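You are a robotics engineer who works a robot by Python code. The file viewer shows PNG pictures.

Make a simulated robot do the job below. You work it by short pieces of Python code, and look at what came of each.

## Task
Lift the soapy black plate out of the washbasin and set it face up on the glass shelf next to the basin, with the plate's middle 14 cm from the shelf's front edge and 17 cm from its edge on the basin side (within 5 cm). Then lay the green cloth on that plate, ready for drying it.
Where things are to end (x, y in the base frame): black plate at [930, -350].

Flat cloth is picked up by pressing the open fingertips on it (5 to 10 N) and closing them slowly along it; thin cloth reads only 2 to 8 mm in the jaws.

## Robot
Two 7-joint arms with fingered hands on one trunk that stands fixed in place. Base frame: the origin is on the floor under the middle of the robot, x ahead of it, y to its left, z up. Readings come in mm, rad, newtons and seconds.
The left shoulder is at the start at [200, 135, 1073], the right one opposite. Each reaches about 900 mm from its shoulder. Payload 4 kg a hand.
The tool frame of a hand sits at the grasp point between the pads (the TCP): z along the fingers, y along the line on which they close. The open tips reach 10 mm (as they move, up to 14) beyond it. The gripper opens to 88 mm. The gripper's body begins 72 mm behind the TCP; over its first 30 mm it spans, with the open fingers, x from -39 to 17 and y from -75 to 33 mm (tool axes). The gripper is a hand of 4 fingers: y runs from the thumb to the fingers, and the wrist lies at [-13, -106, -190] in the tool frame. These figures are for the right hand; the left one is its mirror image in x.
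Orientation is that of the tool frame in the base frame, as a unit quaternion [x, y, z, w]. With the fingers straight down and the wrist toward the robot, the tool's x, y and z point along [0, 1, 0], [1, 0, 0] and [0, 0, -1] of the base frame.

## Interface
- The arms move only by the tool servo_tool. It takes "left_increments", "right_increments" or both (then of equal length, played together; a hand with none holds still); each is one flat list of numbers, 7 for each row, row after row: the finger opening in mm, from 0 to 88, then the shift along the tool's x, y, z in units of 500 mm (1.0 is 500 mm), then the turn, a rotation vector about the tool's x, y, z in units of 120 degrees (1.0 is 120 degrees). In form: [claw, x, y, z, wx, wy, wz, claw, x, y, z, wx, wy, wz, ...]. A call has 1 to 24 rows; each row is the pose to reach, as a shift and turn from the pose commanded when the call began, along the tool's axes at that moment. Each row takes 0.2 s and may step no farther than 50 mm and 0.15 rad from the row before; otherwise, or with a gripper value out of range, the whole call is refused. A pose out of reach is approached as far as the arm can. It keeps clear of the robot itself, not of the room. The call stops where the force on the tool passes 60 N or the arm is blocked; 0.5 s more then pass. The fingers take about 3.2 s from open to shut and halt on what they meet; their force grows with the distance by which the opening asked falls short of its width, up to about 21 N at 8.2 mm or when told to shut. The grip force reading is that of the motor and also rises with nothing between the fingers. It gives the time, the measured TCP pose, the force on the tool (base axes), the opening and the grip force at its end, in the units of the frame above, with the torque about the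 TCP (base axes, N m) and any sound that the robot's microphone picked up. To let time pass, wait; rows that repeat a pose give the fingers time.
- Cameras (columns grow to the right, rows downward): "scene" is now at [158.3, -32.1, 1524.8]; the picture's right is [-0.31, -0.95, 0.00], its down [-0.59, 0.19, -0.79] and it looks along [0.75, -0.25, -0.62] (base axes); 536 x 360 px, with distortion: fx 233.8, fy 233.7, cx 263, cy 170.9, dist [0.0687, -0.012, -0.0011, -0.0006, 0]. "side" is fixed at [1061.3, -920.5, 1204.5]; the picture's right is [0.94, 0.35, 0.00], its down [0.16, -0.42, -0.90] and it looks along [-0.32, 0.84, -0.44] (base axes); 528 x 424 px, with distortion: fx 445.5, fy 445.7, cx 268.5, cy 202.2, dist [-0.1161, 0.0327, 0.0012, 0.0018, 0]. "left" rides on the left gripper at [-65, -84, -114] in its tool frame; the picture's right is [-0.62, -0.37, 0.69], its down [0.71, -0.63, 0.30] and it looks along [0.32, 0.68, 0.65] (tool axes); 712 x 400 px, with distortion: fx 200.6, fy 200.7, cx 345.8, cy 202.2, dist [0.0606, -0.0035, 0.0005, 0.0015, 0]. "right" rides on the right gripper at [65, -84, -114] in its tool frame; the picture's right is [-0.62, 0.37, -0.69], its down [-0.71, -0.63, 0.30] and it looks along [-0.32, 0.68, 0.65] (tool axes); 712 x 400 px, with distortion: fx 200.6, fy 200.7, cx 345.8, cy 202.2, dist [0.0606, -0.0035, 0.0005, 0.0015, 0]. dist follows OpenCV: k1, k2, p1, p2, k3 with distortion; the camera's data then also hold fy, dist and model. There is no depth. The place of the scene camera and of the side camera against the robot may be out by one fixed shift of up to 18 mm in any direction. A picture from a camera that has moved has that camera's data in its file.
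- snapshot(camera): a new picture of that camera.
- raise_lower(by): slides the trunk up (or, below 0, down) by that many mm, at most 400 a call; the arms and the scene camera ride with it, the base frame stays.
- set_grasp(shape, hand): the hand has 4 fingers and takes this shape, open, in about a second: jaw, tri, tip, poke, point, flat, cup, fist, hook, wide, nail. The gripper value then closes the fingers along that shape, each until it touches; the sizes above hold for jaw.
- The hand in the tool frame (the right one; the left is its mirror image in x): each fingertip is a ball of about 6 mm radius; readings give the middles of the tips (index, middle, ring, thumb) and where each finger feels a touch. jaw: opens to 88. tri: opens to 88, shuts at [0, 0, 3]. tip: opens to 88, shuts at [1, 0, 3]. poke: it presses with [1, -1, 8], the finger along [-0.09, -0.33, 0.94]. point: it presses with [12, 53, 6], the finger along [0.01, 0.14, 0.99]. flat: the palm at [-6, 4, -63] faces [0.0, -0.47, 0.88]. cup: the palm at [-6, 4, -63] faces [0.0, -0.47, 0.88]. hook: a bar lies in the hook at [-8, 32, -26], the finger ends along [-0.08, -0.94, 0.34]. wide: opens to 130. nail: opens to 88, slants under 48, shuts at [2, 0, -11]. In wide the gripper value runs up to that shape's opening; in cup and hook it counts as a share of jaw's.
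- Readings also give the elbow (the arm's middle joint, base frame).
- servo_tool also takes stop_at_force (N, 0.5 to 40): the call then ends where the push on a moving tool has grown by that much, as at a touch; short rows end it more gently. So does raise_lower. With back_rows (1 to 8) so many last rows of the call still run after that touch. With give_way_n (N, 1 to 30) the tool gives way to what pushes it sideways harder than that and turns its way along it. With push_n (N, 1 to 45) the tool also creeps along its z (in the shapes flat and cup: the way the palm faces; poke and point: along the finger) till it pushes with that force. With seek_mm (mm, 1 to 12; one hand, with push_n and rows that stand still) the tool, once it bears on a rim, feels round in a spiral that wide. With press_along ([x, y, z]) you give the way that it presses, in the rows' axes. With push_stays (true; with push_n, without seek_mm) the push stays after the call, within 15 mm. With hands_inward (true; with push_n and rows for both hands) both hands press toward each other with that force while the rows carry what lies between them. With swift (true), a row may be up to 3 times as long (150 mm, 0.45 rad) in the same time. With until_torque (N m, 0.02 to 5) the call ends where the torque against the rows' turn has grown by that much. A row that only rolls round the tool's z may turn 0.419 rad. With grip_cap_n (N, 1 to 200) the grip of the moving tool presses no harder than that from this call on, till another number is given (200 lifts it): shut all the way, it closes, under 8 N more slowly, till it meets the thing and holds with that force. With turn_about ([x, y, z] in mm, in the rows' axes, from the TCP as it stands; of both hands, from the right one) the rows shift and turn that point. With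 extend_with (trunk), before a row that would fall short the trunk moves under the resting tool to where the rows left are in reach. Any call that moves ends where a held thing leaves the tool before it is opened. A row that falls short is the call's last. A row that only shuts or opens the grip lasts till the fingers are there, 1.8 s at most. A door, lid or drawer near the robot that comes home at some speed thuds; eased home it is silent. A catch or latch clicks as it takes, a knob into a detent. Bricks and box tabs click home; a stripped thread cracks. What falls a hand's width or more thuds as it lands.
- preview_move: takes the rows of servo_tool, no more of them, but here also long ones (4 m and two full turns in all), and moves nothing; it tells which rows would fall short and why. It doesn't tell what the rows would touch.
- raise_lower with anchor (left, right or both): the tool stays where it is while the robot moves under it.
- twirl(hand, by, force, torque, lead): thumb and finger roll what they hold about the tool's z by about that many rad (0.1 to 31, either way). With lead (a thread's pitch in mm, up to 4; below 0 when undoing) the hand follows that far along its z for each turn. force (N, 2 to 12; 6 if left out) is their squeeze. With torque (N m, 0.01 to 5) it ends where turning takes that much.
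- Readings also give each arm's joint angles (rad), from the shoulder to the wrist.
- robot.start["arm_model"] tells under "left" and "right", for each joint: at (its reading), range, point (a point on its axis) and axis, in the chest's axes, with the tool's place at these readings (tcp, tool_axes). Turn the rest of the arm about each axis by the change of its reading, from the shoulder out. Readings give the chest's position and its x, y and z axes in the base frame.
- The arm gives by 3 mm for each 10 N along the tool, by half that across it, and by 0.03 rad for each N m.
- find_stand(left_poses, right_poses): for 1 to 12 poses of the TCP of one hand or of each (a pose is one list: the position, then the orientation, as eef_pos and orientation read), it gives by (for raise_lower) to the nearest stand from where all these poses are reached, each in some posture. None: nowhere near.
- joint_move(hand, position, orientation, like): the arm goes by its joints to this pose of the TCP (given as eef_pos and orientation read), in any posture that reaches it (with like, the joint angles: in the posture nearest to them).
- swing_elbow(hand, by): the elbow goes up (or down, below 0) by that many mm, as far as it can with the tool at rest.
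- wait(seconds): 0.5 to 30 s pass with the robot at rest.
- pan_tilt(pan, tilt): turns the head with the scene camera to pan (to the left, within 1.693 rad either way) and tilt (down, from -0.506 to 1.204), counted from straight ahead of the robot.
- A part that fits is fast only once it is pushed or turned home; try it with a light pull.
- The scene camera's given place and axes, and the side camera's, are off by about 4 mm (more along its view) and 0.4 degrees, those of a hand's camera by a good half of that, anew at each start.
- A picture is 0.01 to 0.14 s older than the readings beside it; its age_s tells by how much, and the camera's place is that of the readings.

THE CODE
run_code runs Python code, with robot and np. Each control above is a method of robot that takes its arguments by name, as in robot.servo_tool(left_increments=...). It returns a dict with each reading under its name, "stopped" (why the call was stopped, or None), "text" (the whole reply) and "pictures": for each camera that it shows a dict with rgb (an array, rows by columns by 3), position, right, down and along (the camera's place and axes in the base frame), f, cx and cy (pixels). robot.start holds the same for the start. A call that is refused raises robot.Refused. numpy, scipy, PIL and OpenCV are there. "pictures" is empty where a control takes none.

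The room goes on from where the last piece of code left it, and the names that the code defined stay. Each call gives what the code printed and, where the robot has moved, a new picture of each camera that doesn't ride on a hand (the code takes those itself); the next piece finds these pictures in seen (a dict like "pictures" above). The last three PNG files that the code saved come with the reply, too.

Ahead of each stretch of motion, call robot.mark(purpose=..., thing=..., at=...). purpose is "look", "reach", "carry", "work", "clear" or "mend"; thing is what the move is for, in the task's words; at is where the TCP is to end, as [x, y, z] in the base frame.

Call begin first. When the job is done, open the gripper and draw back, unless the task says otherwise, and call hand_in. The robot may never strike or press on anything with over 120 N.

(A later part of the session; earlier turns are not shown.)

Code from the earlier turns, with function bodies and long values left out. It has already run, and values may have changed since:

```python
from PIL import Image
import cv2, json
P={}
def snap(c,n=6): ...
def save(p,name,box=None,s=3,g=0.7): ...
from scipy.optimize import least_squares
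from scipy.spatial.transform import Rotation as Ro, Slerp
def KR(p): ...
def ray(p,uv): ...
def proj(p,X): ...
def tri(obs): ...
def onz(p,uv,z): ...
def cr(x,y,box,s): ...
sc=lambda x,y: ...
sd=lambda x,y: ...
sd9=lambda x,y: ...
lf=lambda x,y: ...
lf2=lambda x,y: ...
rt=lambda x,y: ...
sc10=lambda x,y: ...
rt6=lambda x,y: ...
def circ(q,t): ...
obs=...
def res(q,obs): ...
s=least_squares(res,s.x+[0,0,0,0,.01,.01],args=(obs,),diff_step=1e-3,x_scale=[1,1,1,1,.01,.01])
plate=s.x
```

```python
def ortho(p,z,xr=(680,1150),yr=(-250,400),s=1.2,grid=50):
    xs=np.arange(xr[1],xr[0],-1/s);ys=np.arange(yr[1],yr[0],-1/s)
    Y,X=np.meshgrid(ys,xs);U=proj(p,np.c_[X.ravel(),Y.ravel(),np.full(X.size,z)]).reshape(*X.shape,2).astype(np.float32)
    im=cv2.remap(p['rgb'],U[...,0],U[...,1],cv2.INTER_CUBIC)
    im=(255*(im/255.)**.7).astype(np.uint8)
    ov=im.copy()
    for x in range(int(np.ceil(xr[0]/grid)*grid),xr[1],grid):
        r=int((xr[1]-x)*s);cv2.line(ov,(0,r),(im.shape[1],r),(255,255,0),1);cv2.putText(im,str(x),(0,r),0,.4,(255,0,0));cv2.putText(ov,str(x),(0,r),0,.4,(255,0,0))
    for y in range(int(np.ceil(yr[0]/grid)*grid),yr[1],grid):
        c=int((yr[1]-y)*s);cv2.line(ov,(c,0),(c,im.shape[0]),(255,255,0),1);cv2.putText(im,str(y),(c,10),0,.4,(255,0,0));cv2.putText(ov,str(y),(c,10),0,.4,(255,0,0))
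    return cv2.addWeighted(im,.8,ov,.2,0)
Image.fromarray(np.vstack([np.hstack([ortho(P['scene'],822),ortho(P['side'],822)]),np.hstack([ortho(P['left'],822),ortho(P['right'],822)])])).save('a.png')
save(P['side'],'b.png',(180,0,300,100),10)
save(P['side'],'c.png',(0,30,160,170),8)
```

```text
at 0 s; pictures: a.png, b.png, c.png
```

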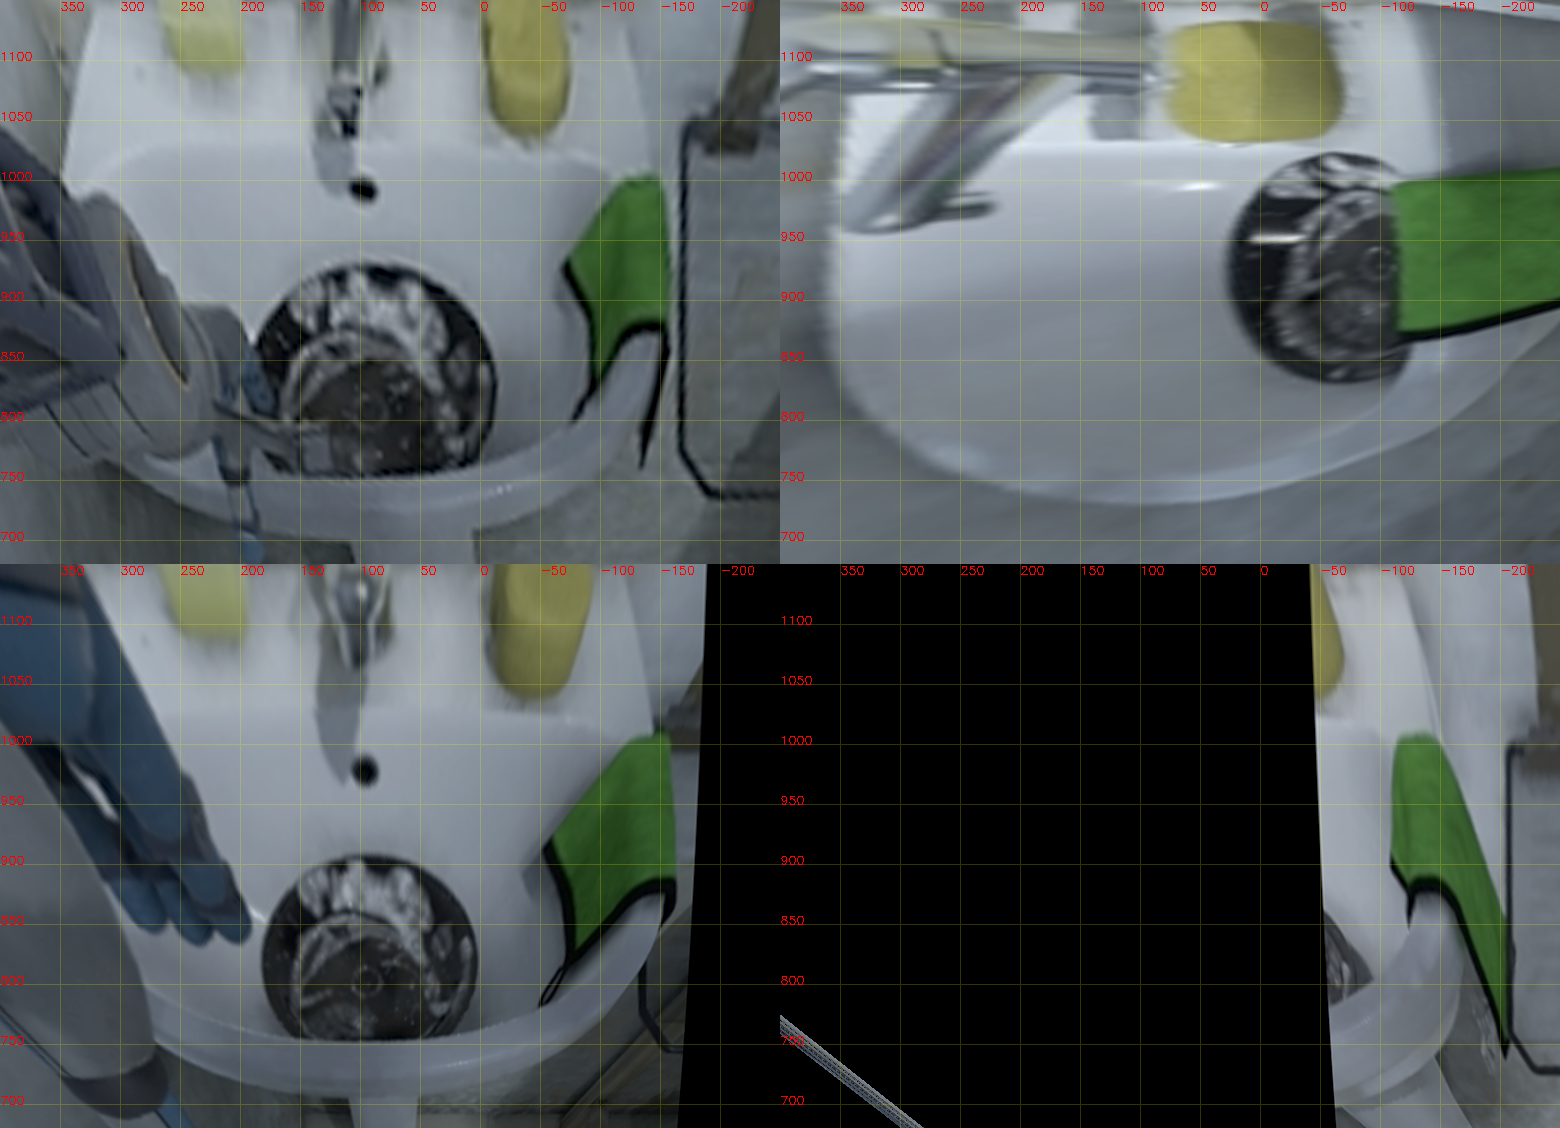

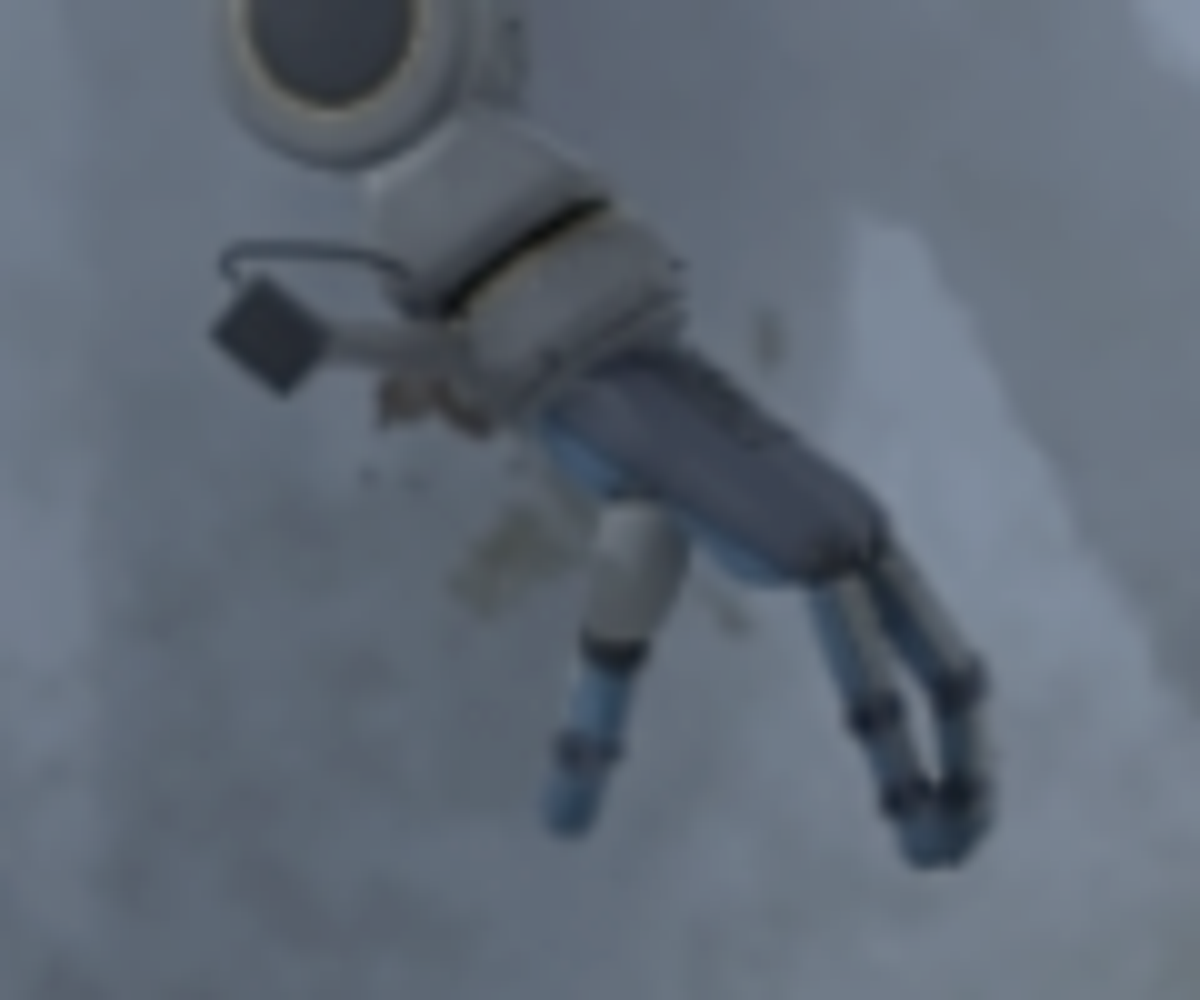

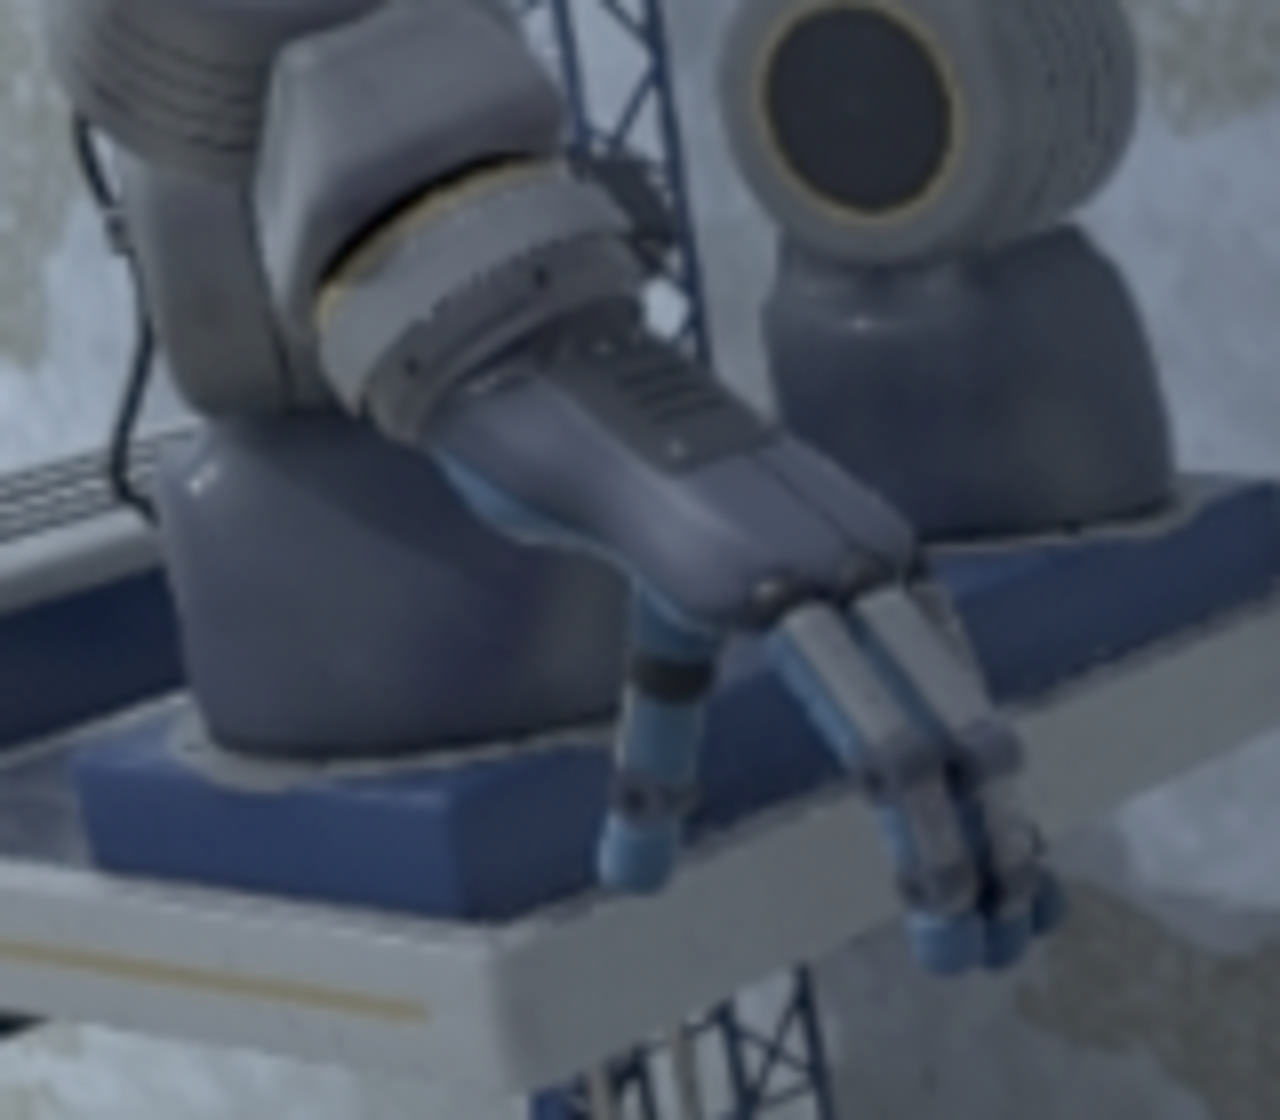

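```python
print('loop end',tri([sc10(935,540),lf(822,480)]))
print('spout aerator',tri([sd9(1025,150),lf(170,595)]))
print('spout tip',tri([sd9(980,60),sc10(400,255)]))
print('lever tip',tri([sd(835,172),sc10(365,60)]))
def Rg(phi,a,roll=0):
    ph=np.radians(phi);a=np.radians(a)
    u=np.array([np.sin(ph),np.cos(ph),0]) # toward plate centre
    z=u*np.cos(a)+np.array([0,0,-np.sin(a)]); y=-u*np.sin(a)+np.array([0,0,-np.cos(a)])
    return Ro.from_matrix(np.c_[np.cross(y,z),y,z])*Ro.from_rotvec([0,0,np.radians(roll)])
def U(phi): return np.array([np.sin(np.radians(phi)),np.cos(np.radians(phi)),0])
AM=robot.start['arm_model']['right']
def fk(q,chest=np.array([201,-1.4,1072.])):
    R=np.eye(3);t=np.zeros(3);pts=[]
    for i in range(7):
        a=np.array(AM['axis'][i]);p=np.array(AM['point'][i]);pts.append(R@p+t+chest)
        Ri=Ro.from_rotvec(a*(q[i]-AM['at'][i])).as_matrix()
        t=t+R@(p-Ri@p);R=R@Ri
    return R@np.array(AM['tcp'])+t+chest,Ro.from_matrix(R@np.array(AM['tool_axes']).T),np.array(pts)
lo,hi=np.array(AM['range']).T
def ik(p,R,q0,dz=0):
    ch=np.array([201,-1.4,1072.+dz])
    def f(q):
        a,b,_=fk(q,ch);return np.r_[a-p,300*(b*R.inv()).as_rotvec(),1.0*(q-q0)]
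    s=least_squares(f,np.clip(q0,lo+.01,hi-.01),bounds=(lo,hi));return s.x,np.linalg.norm(s.fun[:6])
cmd={'p':np.array(robot.start['right_eef_pos']),'R':Ro.from_quat(robot.start['right_orientation']),'g':88.}
def rows(path,c=None):
    c=c or cmd;out=[]
    for p,R,g in path:
        out+=[float(g)]+list(c['R'].inv().apply(p-c['p'])/500)+list((c['R'].inv()*R).as_rotvec()/np.radians(120))
    return [float(v) for v in out]
C=np.array([898.,100,745])
keys=[(np.array([800,-90,900.]),Rg(28,58),40),(C-100*U(28)-[0,0,5],Rg(28,48),40),(C-110*U(28)+[0,0,80],Rg(28,10),0),(np.array([770,-100,920.]),Rg(40,-5),0),(np.array([930,-350,850.])-100*U(70),Rg(70,-5),0),(np.array([930,-350,772.])-100*U(70),Rg(70,40),0)]
for dz in [0,-80]:
    q=np.array(AM['at']);p0,R0=cmd['p'],cmd['R']
    for p,R,g in keys:
        sl=Slerp([0,1],Ro.concatenate([R0,R]))
        for t in np.linspace(0,1,9)[1:]:
            q,e=ik(p0+(p-p0)*t,sl(t),q,dz)
        print(dz,p,q,round(e,1),fk(q)[2][3]+[0,0,dz]);p0,R0=p,R
print(robot.preview_move(right_increments=rows(keys))['text'])
print(robot.find_stand(right_poses=[list(map(float,np.r_[p,R.as_quat()])) for p,R,g in keys])['text'])
```

```text
loop end (array([854.531, -82.721, 751.114]), [[0.3, 1.6], [-2.8, -2.5]])
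spout aerator (array([989.506, 101.704, 864.974]), [[0.2, -0.3], [0.3, 0.1]])
spout tip (array([972.361, 104.884, 882.371]), [[-1.2, 1.3], [-0.5, -0.9]])
lever tip (array([1013.213,  100.265,  947.637]), [[0.1, -0.0], [0.0, 0.0]])
0 [800. -90. 900.] [ 0.177  0.935  0.448  1.296  2.649 -1.07  -0.709] 0.0 [ 507.208 -174.987 1259.97 ]
0 [851.053  11.705 740.   ] [ 0.018  1.362  0.461  0.948  2.641 -0.87  -0.678] 0.0 [ 559.2   -126.243 1115.36 ]
0 [846.358   2.876 825.   ] [ 0.525  1.361  0.921  1.405  2.711 -0.378 -1.021] 0.0 [ 523.272 -289.799 1126.197]
0 [ 770. -100.  920.] [ 1.025  1.276  1.116  1.924  2.726 -0.082 -1.049] 0.0 [ 409.465 -417.627 1161.907]
0 [ 836.031 -384.202  850.   ] [ 1.206  1.494  1.071  1.464  2.722 -0.147 -1.08 ] 0.0 [ 358.44  -461.592 1082.945]
0 [ 836.031 -384.202  772.   ] [ 0.652  1.283  0.456  1.052  2.744 -0.727 -0.61 ] 0.0 [ 491.606 -338.488 1143.579]
-80 [800. -90. 900.] [-0.499  0.934 -0.838  1.229  0.589  1.275  1.758] 0.0 [ 479.864  -14.738 1187.396]
-80 [851.053  11.705 740.   ] [-0.465  1.246 -0.654  1.028  0.813  1.047  1.842] 0.0 [ 523.276    0.966 1080.171]
-80 [846.358   2.876 825.   ] [-0.151  0.963 -0.252  1.457  1.358  0.855  1.075] 0.0 [ 513.5    -97.789 1169.326]
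-80 [ 770. -100.  920.] [ 0.073  0.652 -0.22   1.94   1.674  0.982  0.689] 0.0 [ 445.465 -162.142 1257.386]
-80 [ 836.031 -384.202  850.   ] [ 0.387  0.986 -0.325  1.532  1.828  0.959  0.84 ] 0.0 [ 491.168 -267.796 1162.605]
-80 [ 836.031 -384.202  772.   ] [ 0.087  1.215 -0.772  1.104  1.062  1.043  1.822] 0.0 [ 542.98  -191.933 1093.702]
every row is in reach
right fingertips at the last pose, as now bent (base frame): [[809.0, -400.0, 735.0], [804.0, -387.0, 734.0], [797.0, -375.0, 736.0], [866.0, -374.0, 812.0]]
by: -100.0
at 0 s; pictures: scene, side
```

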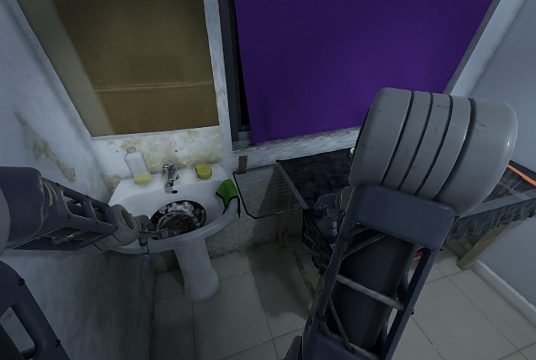

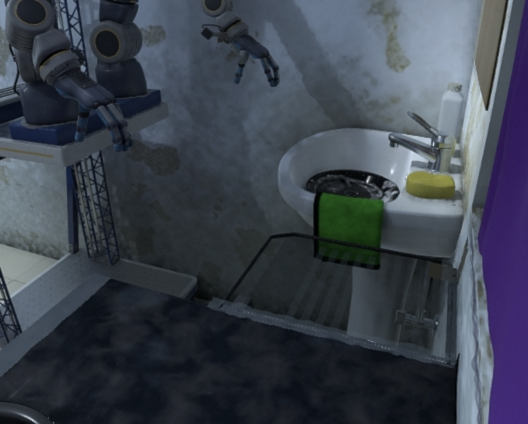

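```python
def ease(n,k=0.25):
    t=(np.arange(n)+.5)/n;v=np.minimum(1,np.minimum(t,1-t)/k);return np.cumsum(v)/v.sum()
def seg(p,R,g,n,ctrl=None,c=None,k=.25,gramp=True):
    c=c or cmd;p=np.array(p,float);sl=Slerp([0,1],Ro.concatenate([c['R'],R]));out=[]
    ctrl=(c['p']+p)/2 if ctrl is None else np.array(ctrl,float)
    for i,t in enumerate(np.clip(ease(n,k),0,1)):
        out.append(((1-t)**2*c['p']+2*t*(1-t)*ctrl+t*t*p,sl(t),c['g']+(g-c['g'])*min(1,(i+1)/(.8*n)) if gramp else g))
    return out
def show(r):
    print('\n'.join(l for l in r['text'].split('\n') if not l.startswith(('left_','chest axes','head','trunk'))))
def go(path,**kw):
    global last
    r=robot.servo_tool(right_increments=rows(path),**kw);last=r
    if r['stopped'] or 'push_n' in kw or 'give_way_n' in kw:
        cmd.update(p=np.array(r['right_eef_pos']),R=Ro.from_quat(r['right_orientation']),g=path[-1][2])
    else: cmd.update(p=path[-1][0],R=path[-1][1],g=path[-1][2])
    show(r);print('cmd',cmd['p'],'rot err',(Ro.from_quat(r['right_orientation'])*cmd['R'].inv()).as_rotvec());return r
pre=np.array([828,-28,845.])
path=seg(pre,Rg(26,60),36,24,ctrl=[790,-70,960])
print(robot.preview_move(right_increments=rows(path))['text'])
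robot.mark(purpose='reach',thing='soapy black plate',at=pre.tolist())
r=go(path)
R1=snap('right',8);save(R1,'a.png',None,2)
S1=snap('side',6);save(S1,'b.png',(230,20,430,230),6)
```

```text
every row is in reach
right fingertips at the last pose, as now bent (base frame): [[814.0, -68.0, 820.0], [801.0, -63.0, 818.0], [788.0, -58.0, 821.0], [847.0, 11.0, 870.0]]
clock: 5.7
right_eef_pos: [828.9, -28.2, 844.8]
right_orientation: [0.941, -0.217, 0.057, -0.253]
right_ft_force: [-0.5, 0.4, -0.1]
right_moment: [0.0, 0.02, -0.01]
right_finger_gap: 36.1
right_grip_force: 0.0
right_shape: jaw
right_fingertips: [[4.9, 24.5, 3.6], [-8.9, 23.9, 2.3], [-22.6, 24.8, 0.1], [-1.3, -24.9, 2.5]]
right_joint angles: [-0.545, 1.244, -0.857, 1.063, 0.761, 1.201, 1.817]
right_elbow: [512.1, 23.3, 1169.1]
right joints allow a turn about the tool's z of: [0.873, -0.175]
chest position: [201.4, -1.0, 1071.8]
cmd [828. -28. 845.] rot err [0.002 0.002 0.001]
at 6 s; pictures: scene, side, a.png, b.png
```

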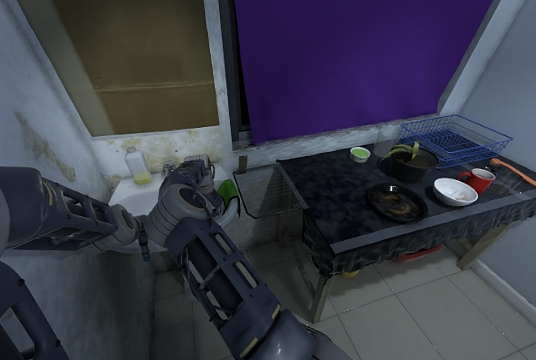

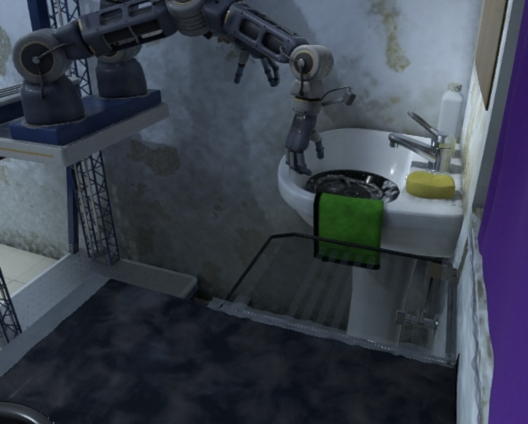

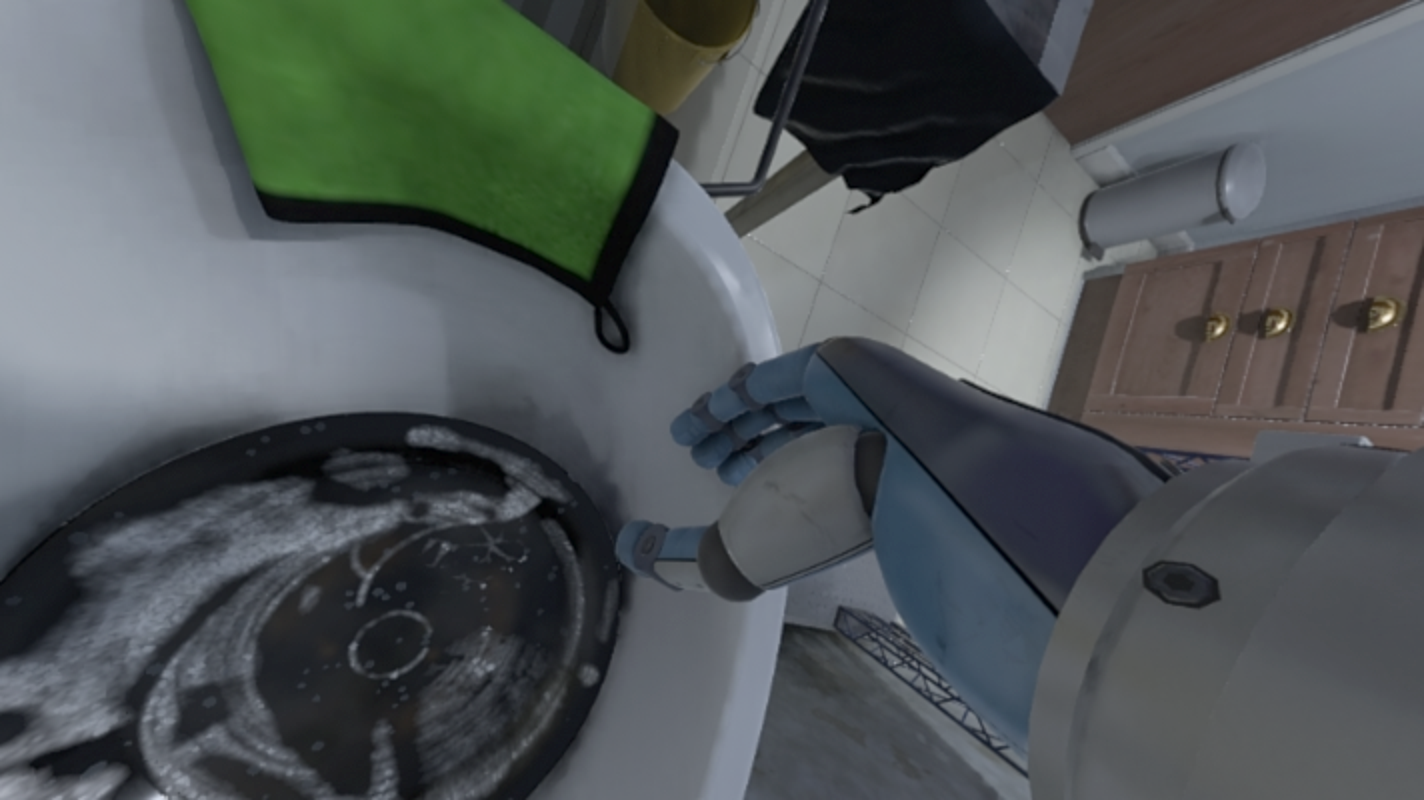

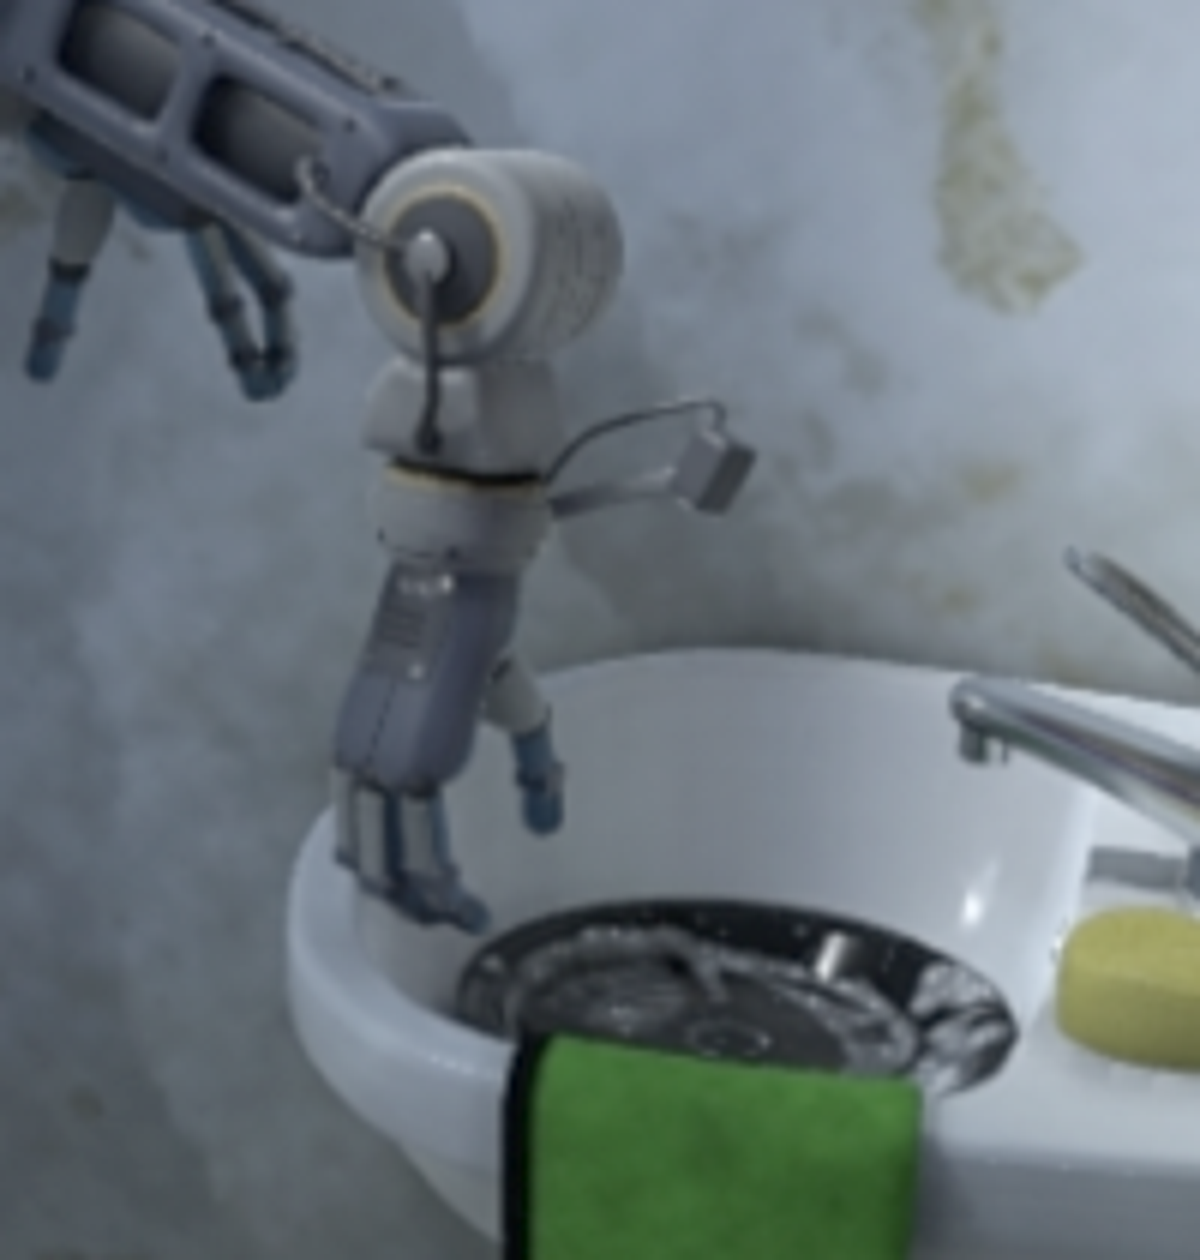

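```python
L1=snap('left',8);save(L1,'a.png',(300,0,520,260),5)
SC1=snap('scene',6)
r1=lambda x,y:(R1,cr(x,y,(0,0),2))
print('centre',tri([r1(390,645),lf(442,832),sd9(643,568)]))
print('centre',tri([r1(390,645),lf(442,832)]))
print('loop',tri([r1(620,352),lf(822,480)]))
print('cloth in front',tri([r1(601,303),lf(800,375)]))
print('cloth in back',tri([r1(268,218),lf(563,378)]))
print('cloth in mid',tri([r1(420,224),lf(690,362)]))
print('cloth top front out',tri([r1(680,132),lf(940,55)]))
print('shadow corner',tri([r1(252,238),lf(562,436)]))
print('bubble',tri([r1(365,468),lf(516,645)]))
print('streak end',tri([r1(418,436),lf(560,602)]))
print('shelf c1',tri([r1(755,190),sd(287,668),rt6(513,715)]))
obs2=[r1(*a) for a in [(0,580),(60,527),(150,470),(250,432),(350,412),(430,414),(510,437),(570,478),(622,600),(610,670),(575,740),(530,795)]]
for o in (obs+obs2, obs[20:]+obs2):
    s=least_squares(res,plate+[0,0,0,0,.01,.01],args=(o,),diff_step=1e-3,x_scale=[1,1,1,1,.01,.01]);print(s.x,s.fun)
a=R1['rgb'].astype(float).mean(2);a=np.clip((a-40)/(130-40),0,1)*255
save(a.astype(np.uint8),'b.png',(0,40,400,400),3.5,g=1)
Image.fromarray(np.hstack([ortho(R1,745,(740,1030),(-140,230),2.2),ortho(P['left'],745,(740,1030),(-140,230),2.2)])).save('c.png')
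```

```text
centre (array([896.527, 104.9  , 726.166]), [[-0.7, -0.6], [-1.0, -0.1], [-0.9, 0.5]])
centre (array([895.246, 104.481, 725.666]), [[1.1, -1.2], [-0.5, 0.1]])
loop (array([844.136, -80.437, 752.158]), [[-0.3, 0.3], [0.3, -0.3]])
cloth in front (array([866.3  , -97.667, 774.527]), [[0.5, -0.7], [-0.4, 0.5]])
cloth in back (array([986.169, -74.127, 769.924]), [[2.5, -2.0], [-0.9, 0.8]])
cloth in mid (array([ 951.268, -103.859,  747.079]), [[2.4, -2.8], [-1.4, 1.6]])
cloth top front out (array([ 866.474, -164.837,  819.589]), [[-0.4, 0.8], [0.3, -0.7]])
shadow corner (array([1002.44 ,  -66.881,  737.03 ]), [[1.2, -0.8], [-0.4, 0.3]])
bubble (array([936.345,  18.818, 731.011]), [[1.1, -0.9], [-0.5, 0.2]])
streak end (array([920.428,  -4.27 , 741.962]), [[0.8, -0.8], [-0.4, 0.2]])
shelf c1 (array([ 798.938, -211.007,  753.763]), [[-0.8, 1.0], [-0.8, 0.2], [0.8, -0.4]])
[898.599  99.522 745.849 116.838   0.002   0.013] [ 0.493  0.5    0.959  0.686  0.326 -0.288 -1.354 -1.822 -1.167 -0.218 -0.979 -1.455 -0.414 -0.157  0.04   0.24  -0.206 -0.212  0.794 -1.319 -0.378 -0.75
 -1.25  -0.695 -0.207 -1.321 -0.712 -0.115  0.179  0.586  0.885  0.648  0.013  0.189 -0.423  0.44   0.27  -0.426 -0.764  0.658  0.896  0.648 -0.127]
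[898.801  99.402 745.686 116.962  -0.005   0.024] [-0.327 -0.702 -1.011 -0.304  0.225 -0.991 -0.579 -0.24  -0.06   0.555  1.092  1.045 -0.112 -0.146 -0.819  0.08   0.031 -0.528 -0.827  0.409  0.565  0.345
 -0.266]
at 6 s; pictures: a.png, b.png, c.png
```

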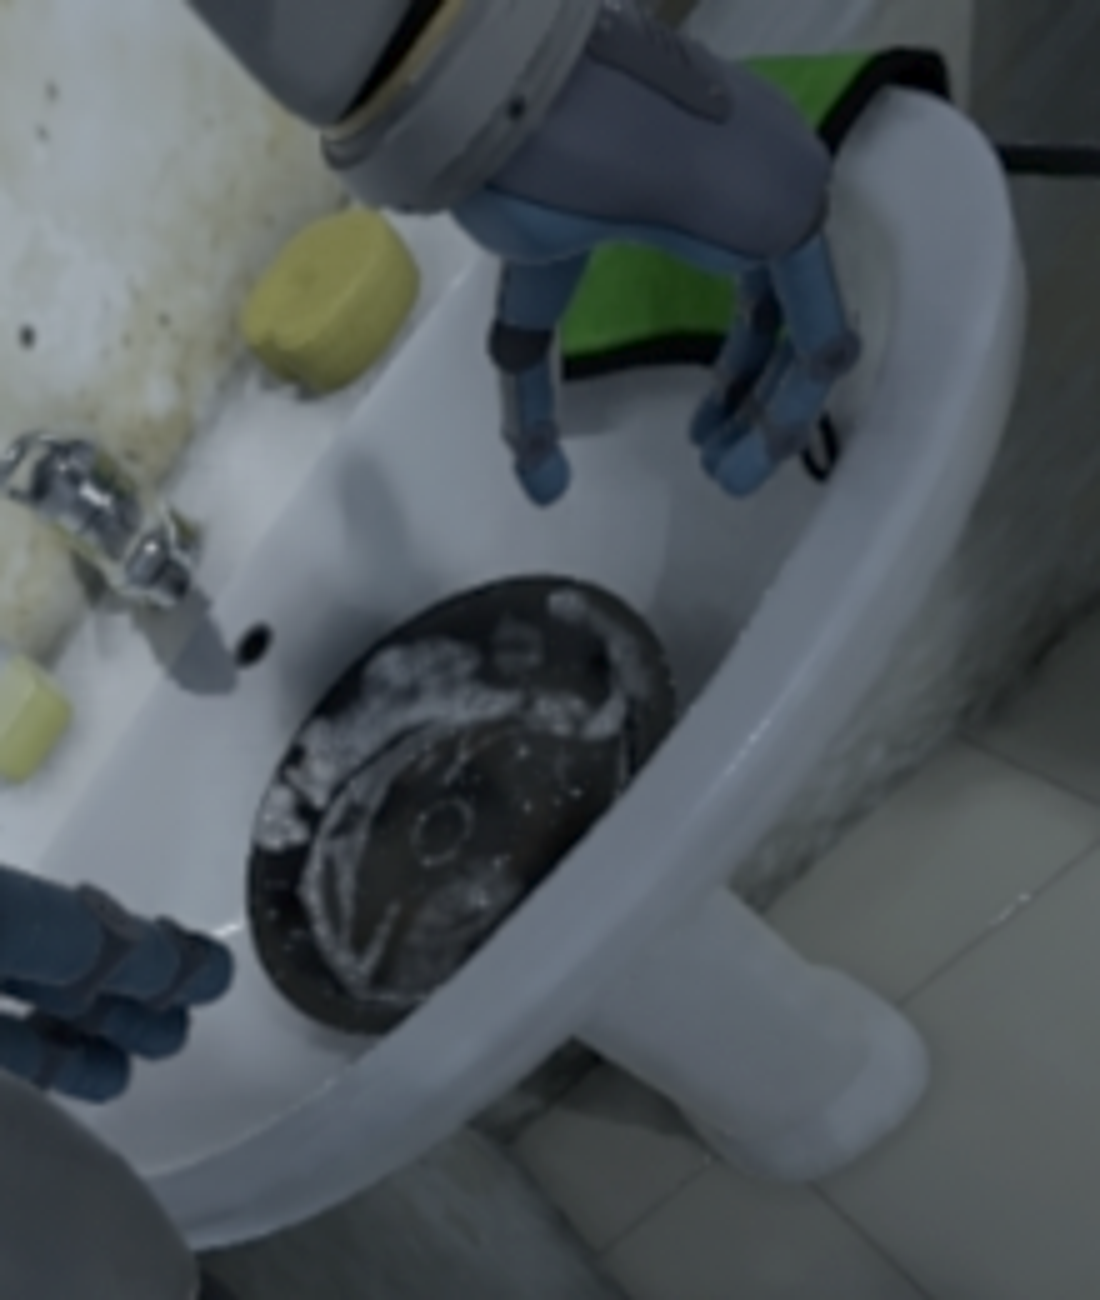

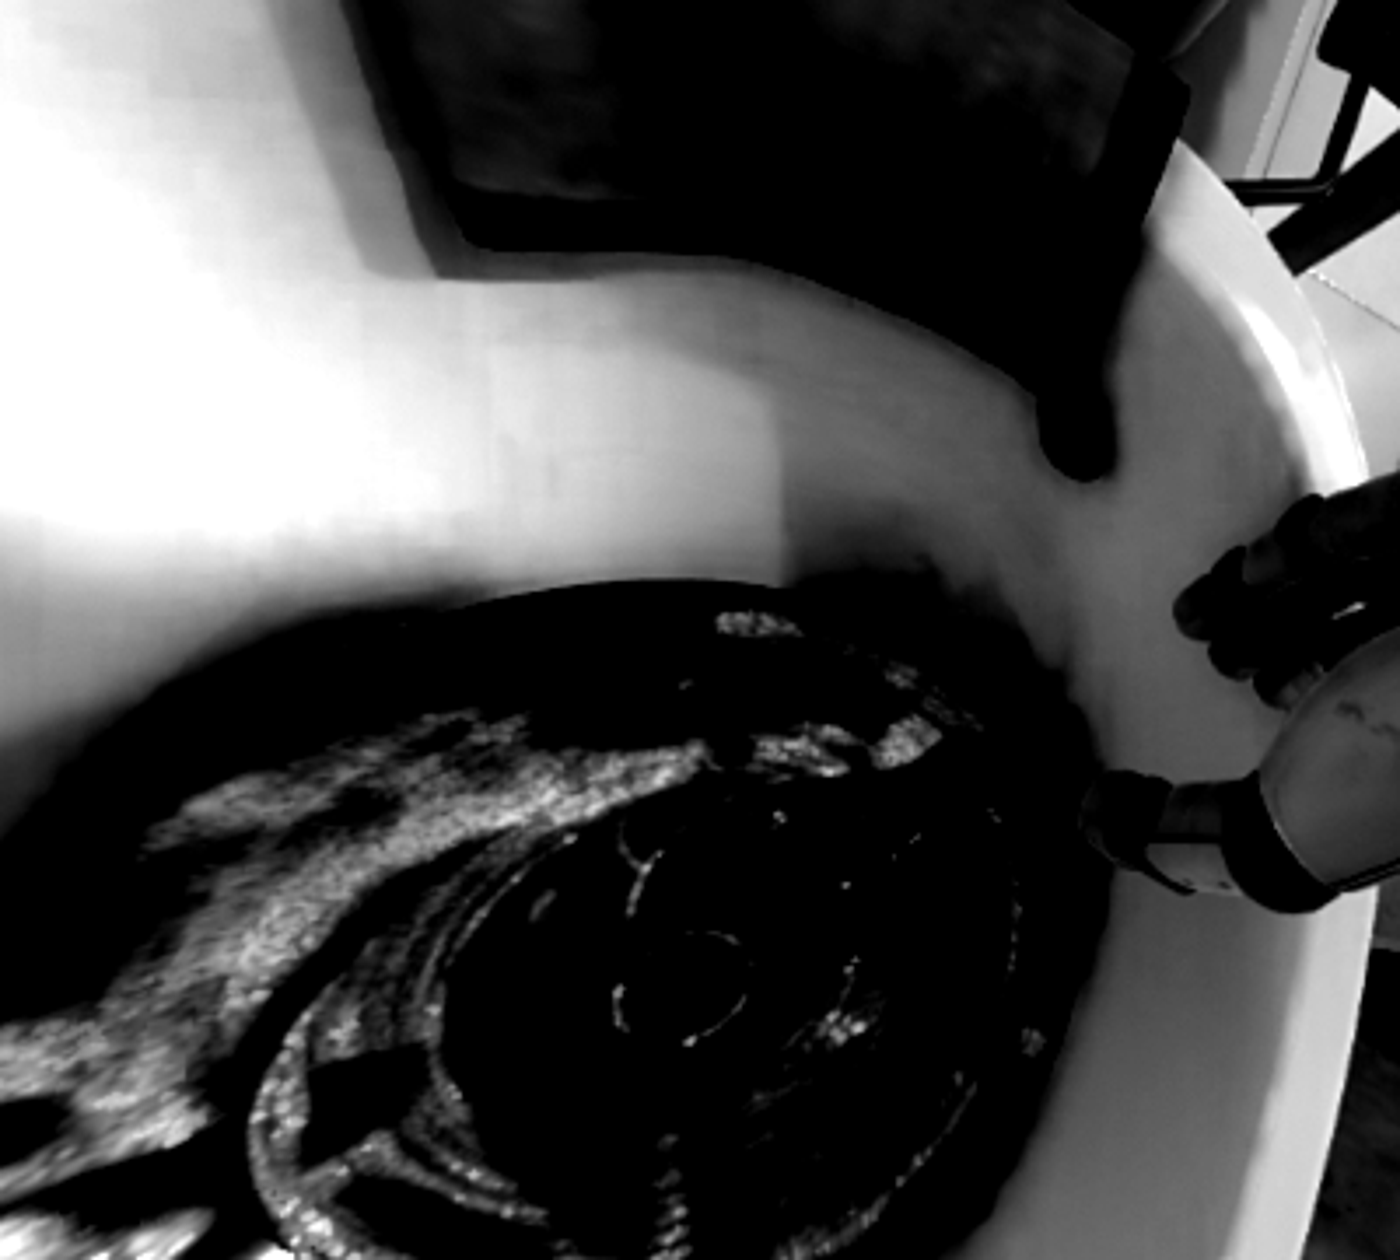

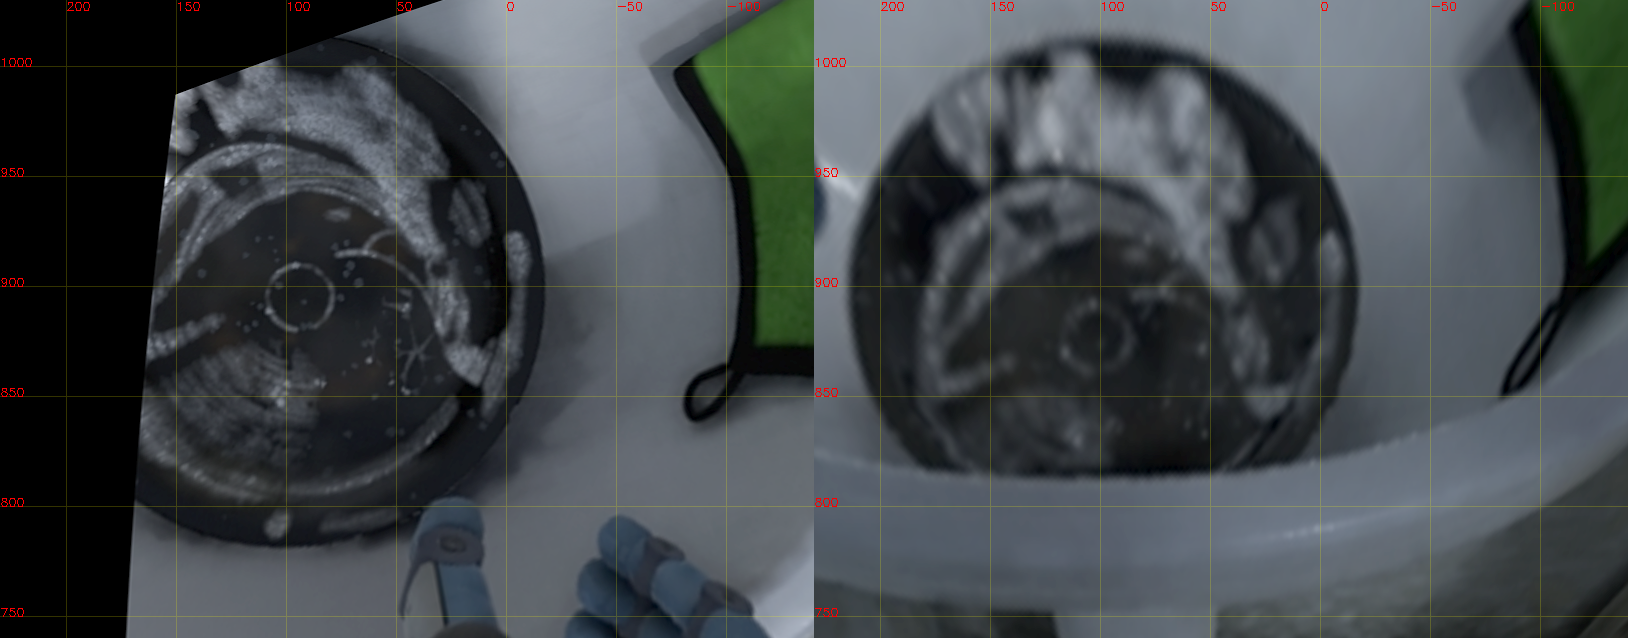

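```python
def tool(r): return np.array(r['right_eef_pos']),Ro.from_quat(r['right_orientation'])
def ontoolx(p,uv,r,x):
    t,R=tool(r);o=R.inv().apply(p['position']-t);d=R.inv().apply(ray(p,uv));return o+d*(x-o[0])/d[0]
l1=lambda x,y:(L1,cr(x,y,(300,0),5))
for n,uv,x in [('ring tip',(738,473),-23),('ring dip',(765,432),-24),('ring pip',(833,350),-26),('ring mcp',(790,215),-28),('idx pip',(760,310),8),('th tip',(543,480),-1),('th ip',(533,438),0),('th mp',(522,345),2),('th base',(545,255),5)]:
    print(n,ontoolx(*l1(*uv),last,x))
t,R=tool(last)
print('tips in L1',(proj(L1,t+R.apply(last['right_fingertips']))-[300,0]+.5)*5)
print('tips in R1',(proj(R1,t+R.apply(last['right_fingertips']))+.5)*2)
print('tips in S1',(proj(S1,t+R.apply(last['right_fingertips']))-[230,20]+.5)*6)
C=np.array([898.7,99.5,746])
for ph in (20,26):
  keys=[(C-116*U(ph)+[0,0,10],Rg(ph,55),36),(C-98*U(ph)-[0,0,9],Rg(ph,45),36),(C-110*U(ph)+[0,0,80],Rg(ph,15),0),(np.array([790,-100,920.]),Rg(40,-5),0),(np.array([930,-350,850.])-100*U(70),Rg(70,-5),0),(np.array([930,-350,772.])-100*U(70),Rg(70,40),0)]
  print(robot.preview_move(right_increments=rows(keys))['text'])
```

```text
ring tip [-23.     25.419  -1.126]
ring dip [-24.     29.907 -13.081]
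ring pip [-26.     41.332 -33.224]
ring mcp [-28.     21.377 -71.165]
idx pip [  8.     33.857 -27.359]
th tip [ -1.    -26.479   0.142]
th ip [  0.    -29.851 -14.393]
th mp [  2.    -33.433 -42.034]
th base [  5.    -27.4   -61.654]
tips in L1 [[707.476 431.535]
 [717.987 455.942]
 [734.985 477.005]
 [548.421 486.351]]
tips in R1 [[681.559 431.254]
 [703.248 453.753]
 [726.684 472.407]
 [638.539 541.661]]
tips in S1 [[468.963 922.444]
 [440.918 908.344]
 [410.301 895.706]
 [535.311 824.009]]
every row is in reach
right fingertips at the last pose, as now bent (base frame): [[825.0, -394.0, 753.0], [820.0, -381.0, 754.0], [812.0, -369.0, 755.0], [852.0, -379.0, 792.0]]
every row is in reach
right fingertips at the last pose, as now bent (base frame): [[825.0, -394.0, 753.0], [820.0, -381.0, 754.0], [812.0, -369.0, 755.0], [852.0, -379.0, 792.0]]
at 6 s; pictures: scene, side
```

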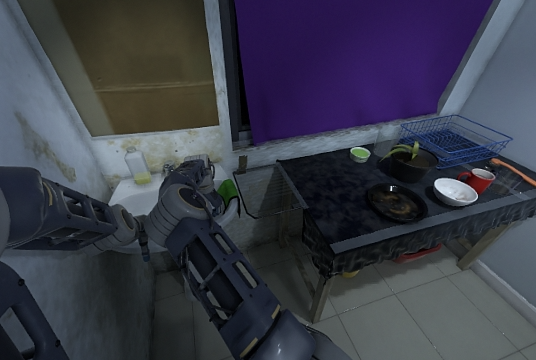

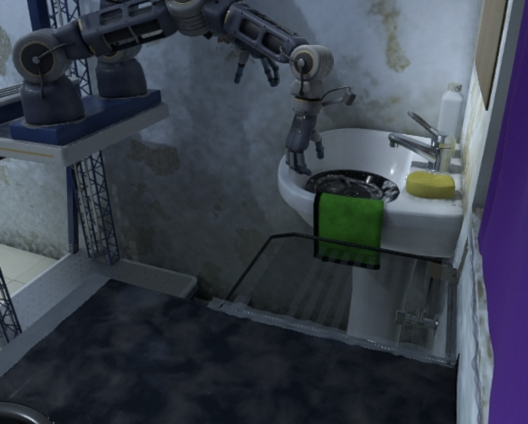

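```python
def PR(ph,r,z): return np.array([C[0],C[1],z])-r*U(ph)
robot.mark(purpose='reach',thing='soapy black plate',at=PR(22,97,733).tolist())
path=seg(PR(22,114,764),Rg(22,58),28,8,ctrl=PR(23,113,825))
r=go(path)
R2=snap('right',8);save(R2,'a.png',None,2)
L2=snap('left',8);save(L2,'b.png',(320,40,500,220),6)
```

```text
clock: 8.6
right_eef_pos: [856.6, -6.9, 765.5]
right_orientation: [0.944, -0.185, 0.055, -0.267]
right_ft_force: [0.6, -1.1, 0.7]
right_moment: [-0.02, -0.02, -0.02]
right_finger_gap: 29.1
right_grip_force: 0.0
right_shape: jaw
right_fingertips: [[4.8, 19.8, 2.9], [-9.0, 20.6, 4.1], [-22.6, 21.2, -0.1], [-0.4, -21.3, 1.7]]
right_joint angles: [-0.41, 1.405, -0.63, 0.791, 0.609, 1.127, 1.925]
right_elbow: [538.4, -12.1, 1102.6]
right joints allow a turn about the tool's z of: [0.175, -3.665]
chest position: [201.4, -1.0, 1072.0]
cmd [855.995  -6.199 764.   ] rot err [-0.008 -0.002 -0.005]
at 9 s; pictures: scene, side, a.png, b.png
```

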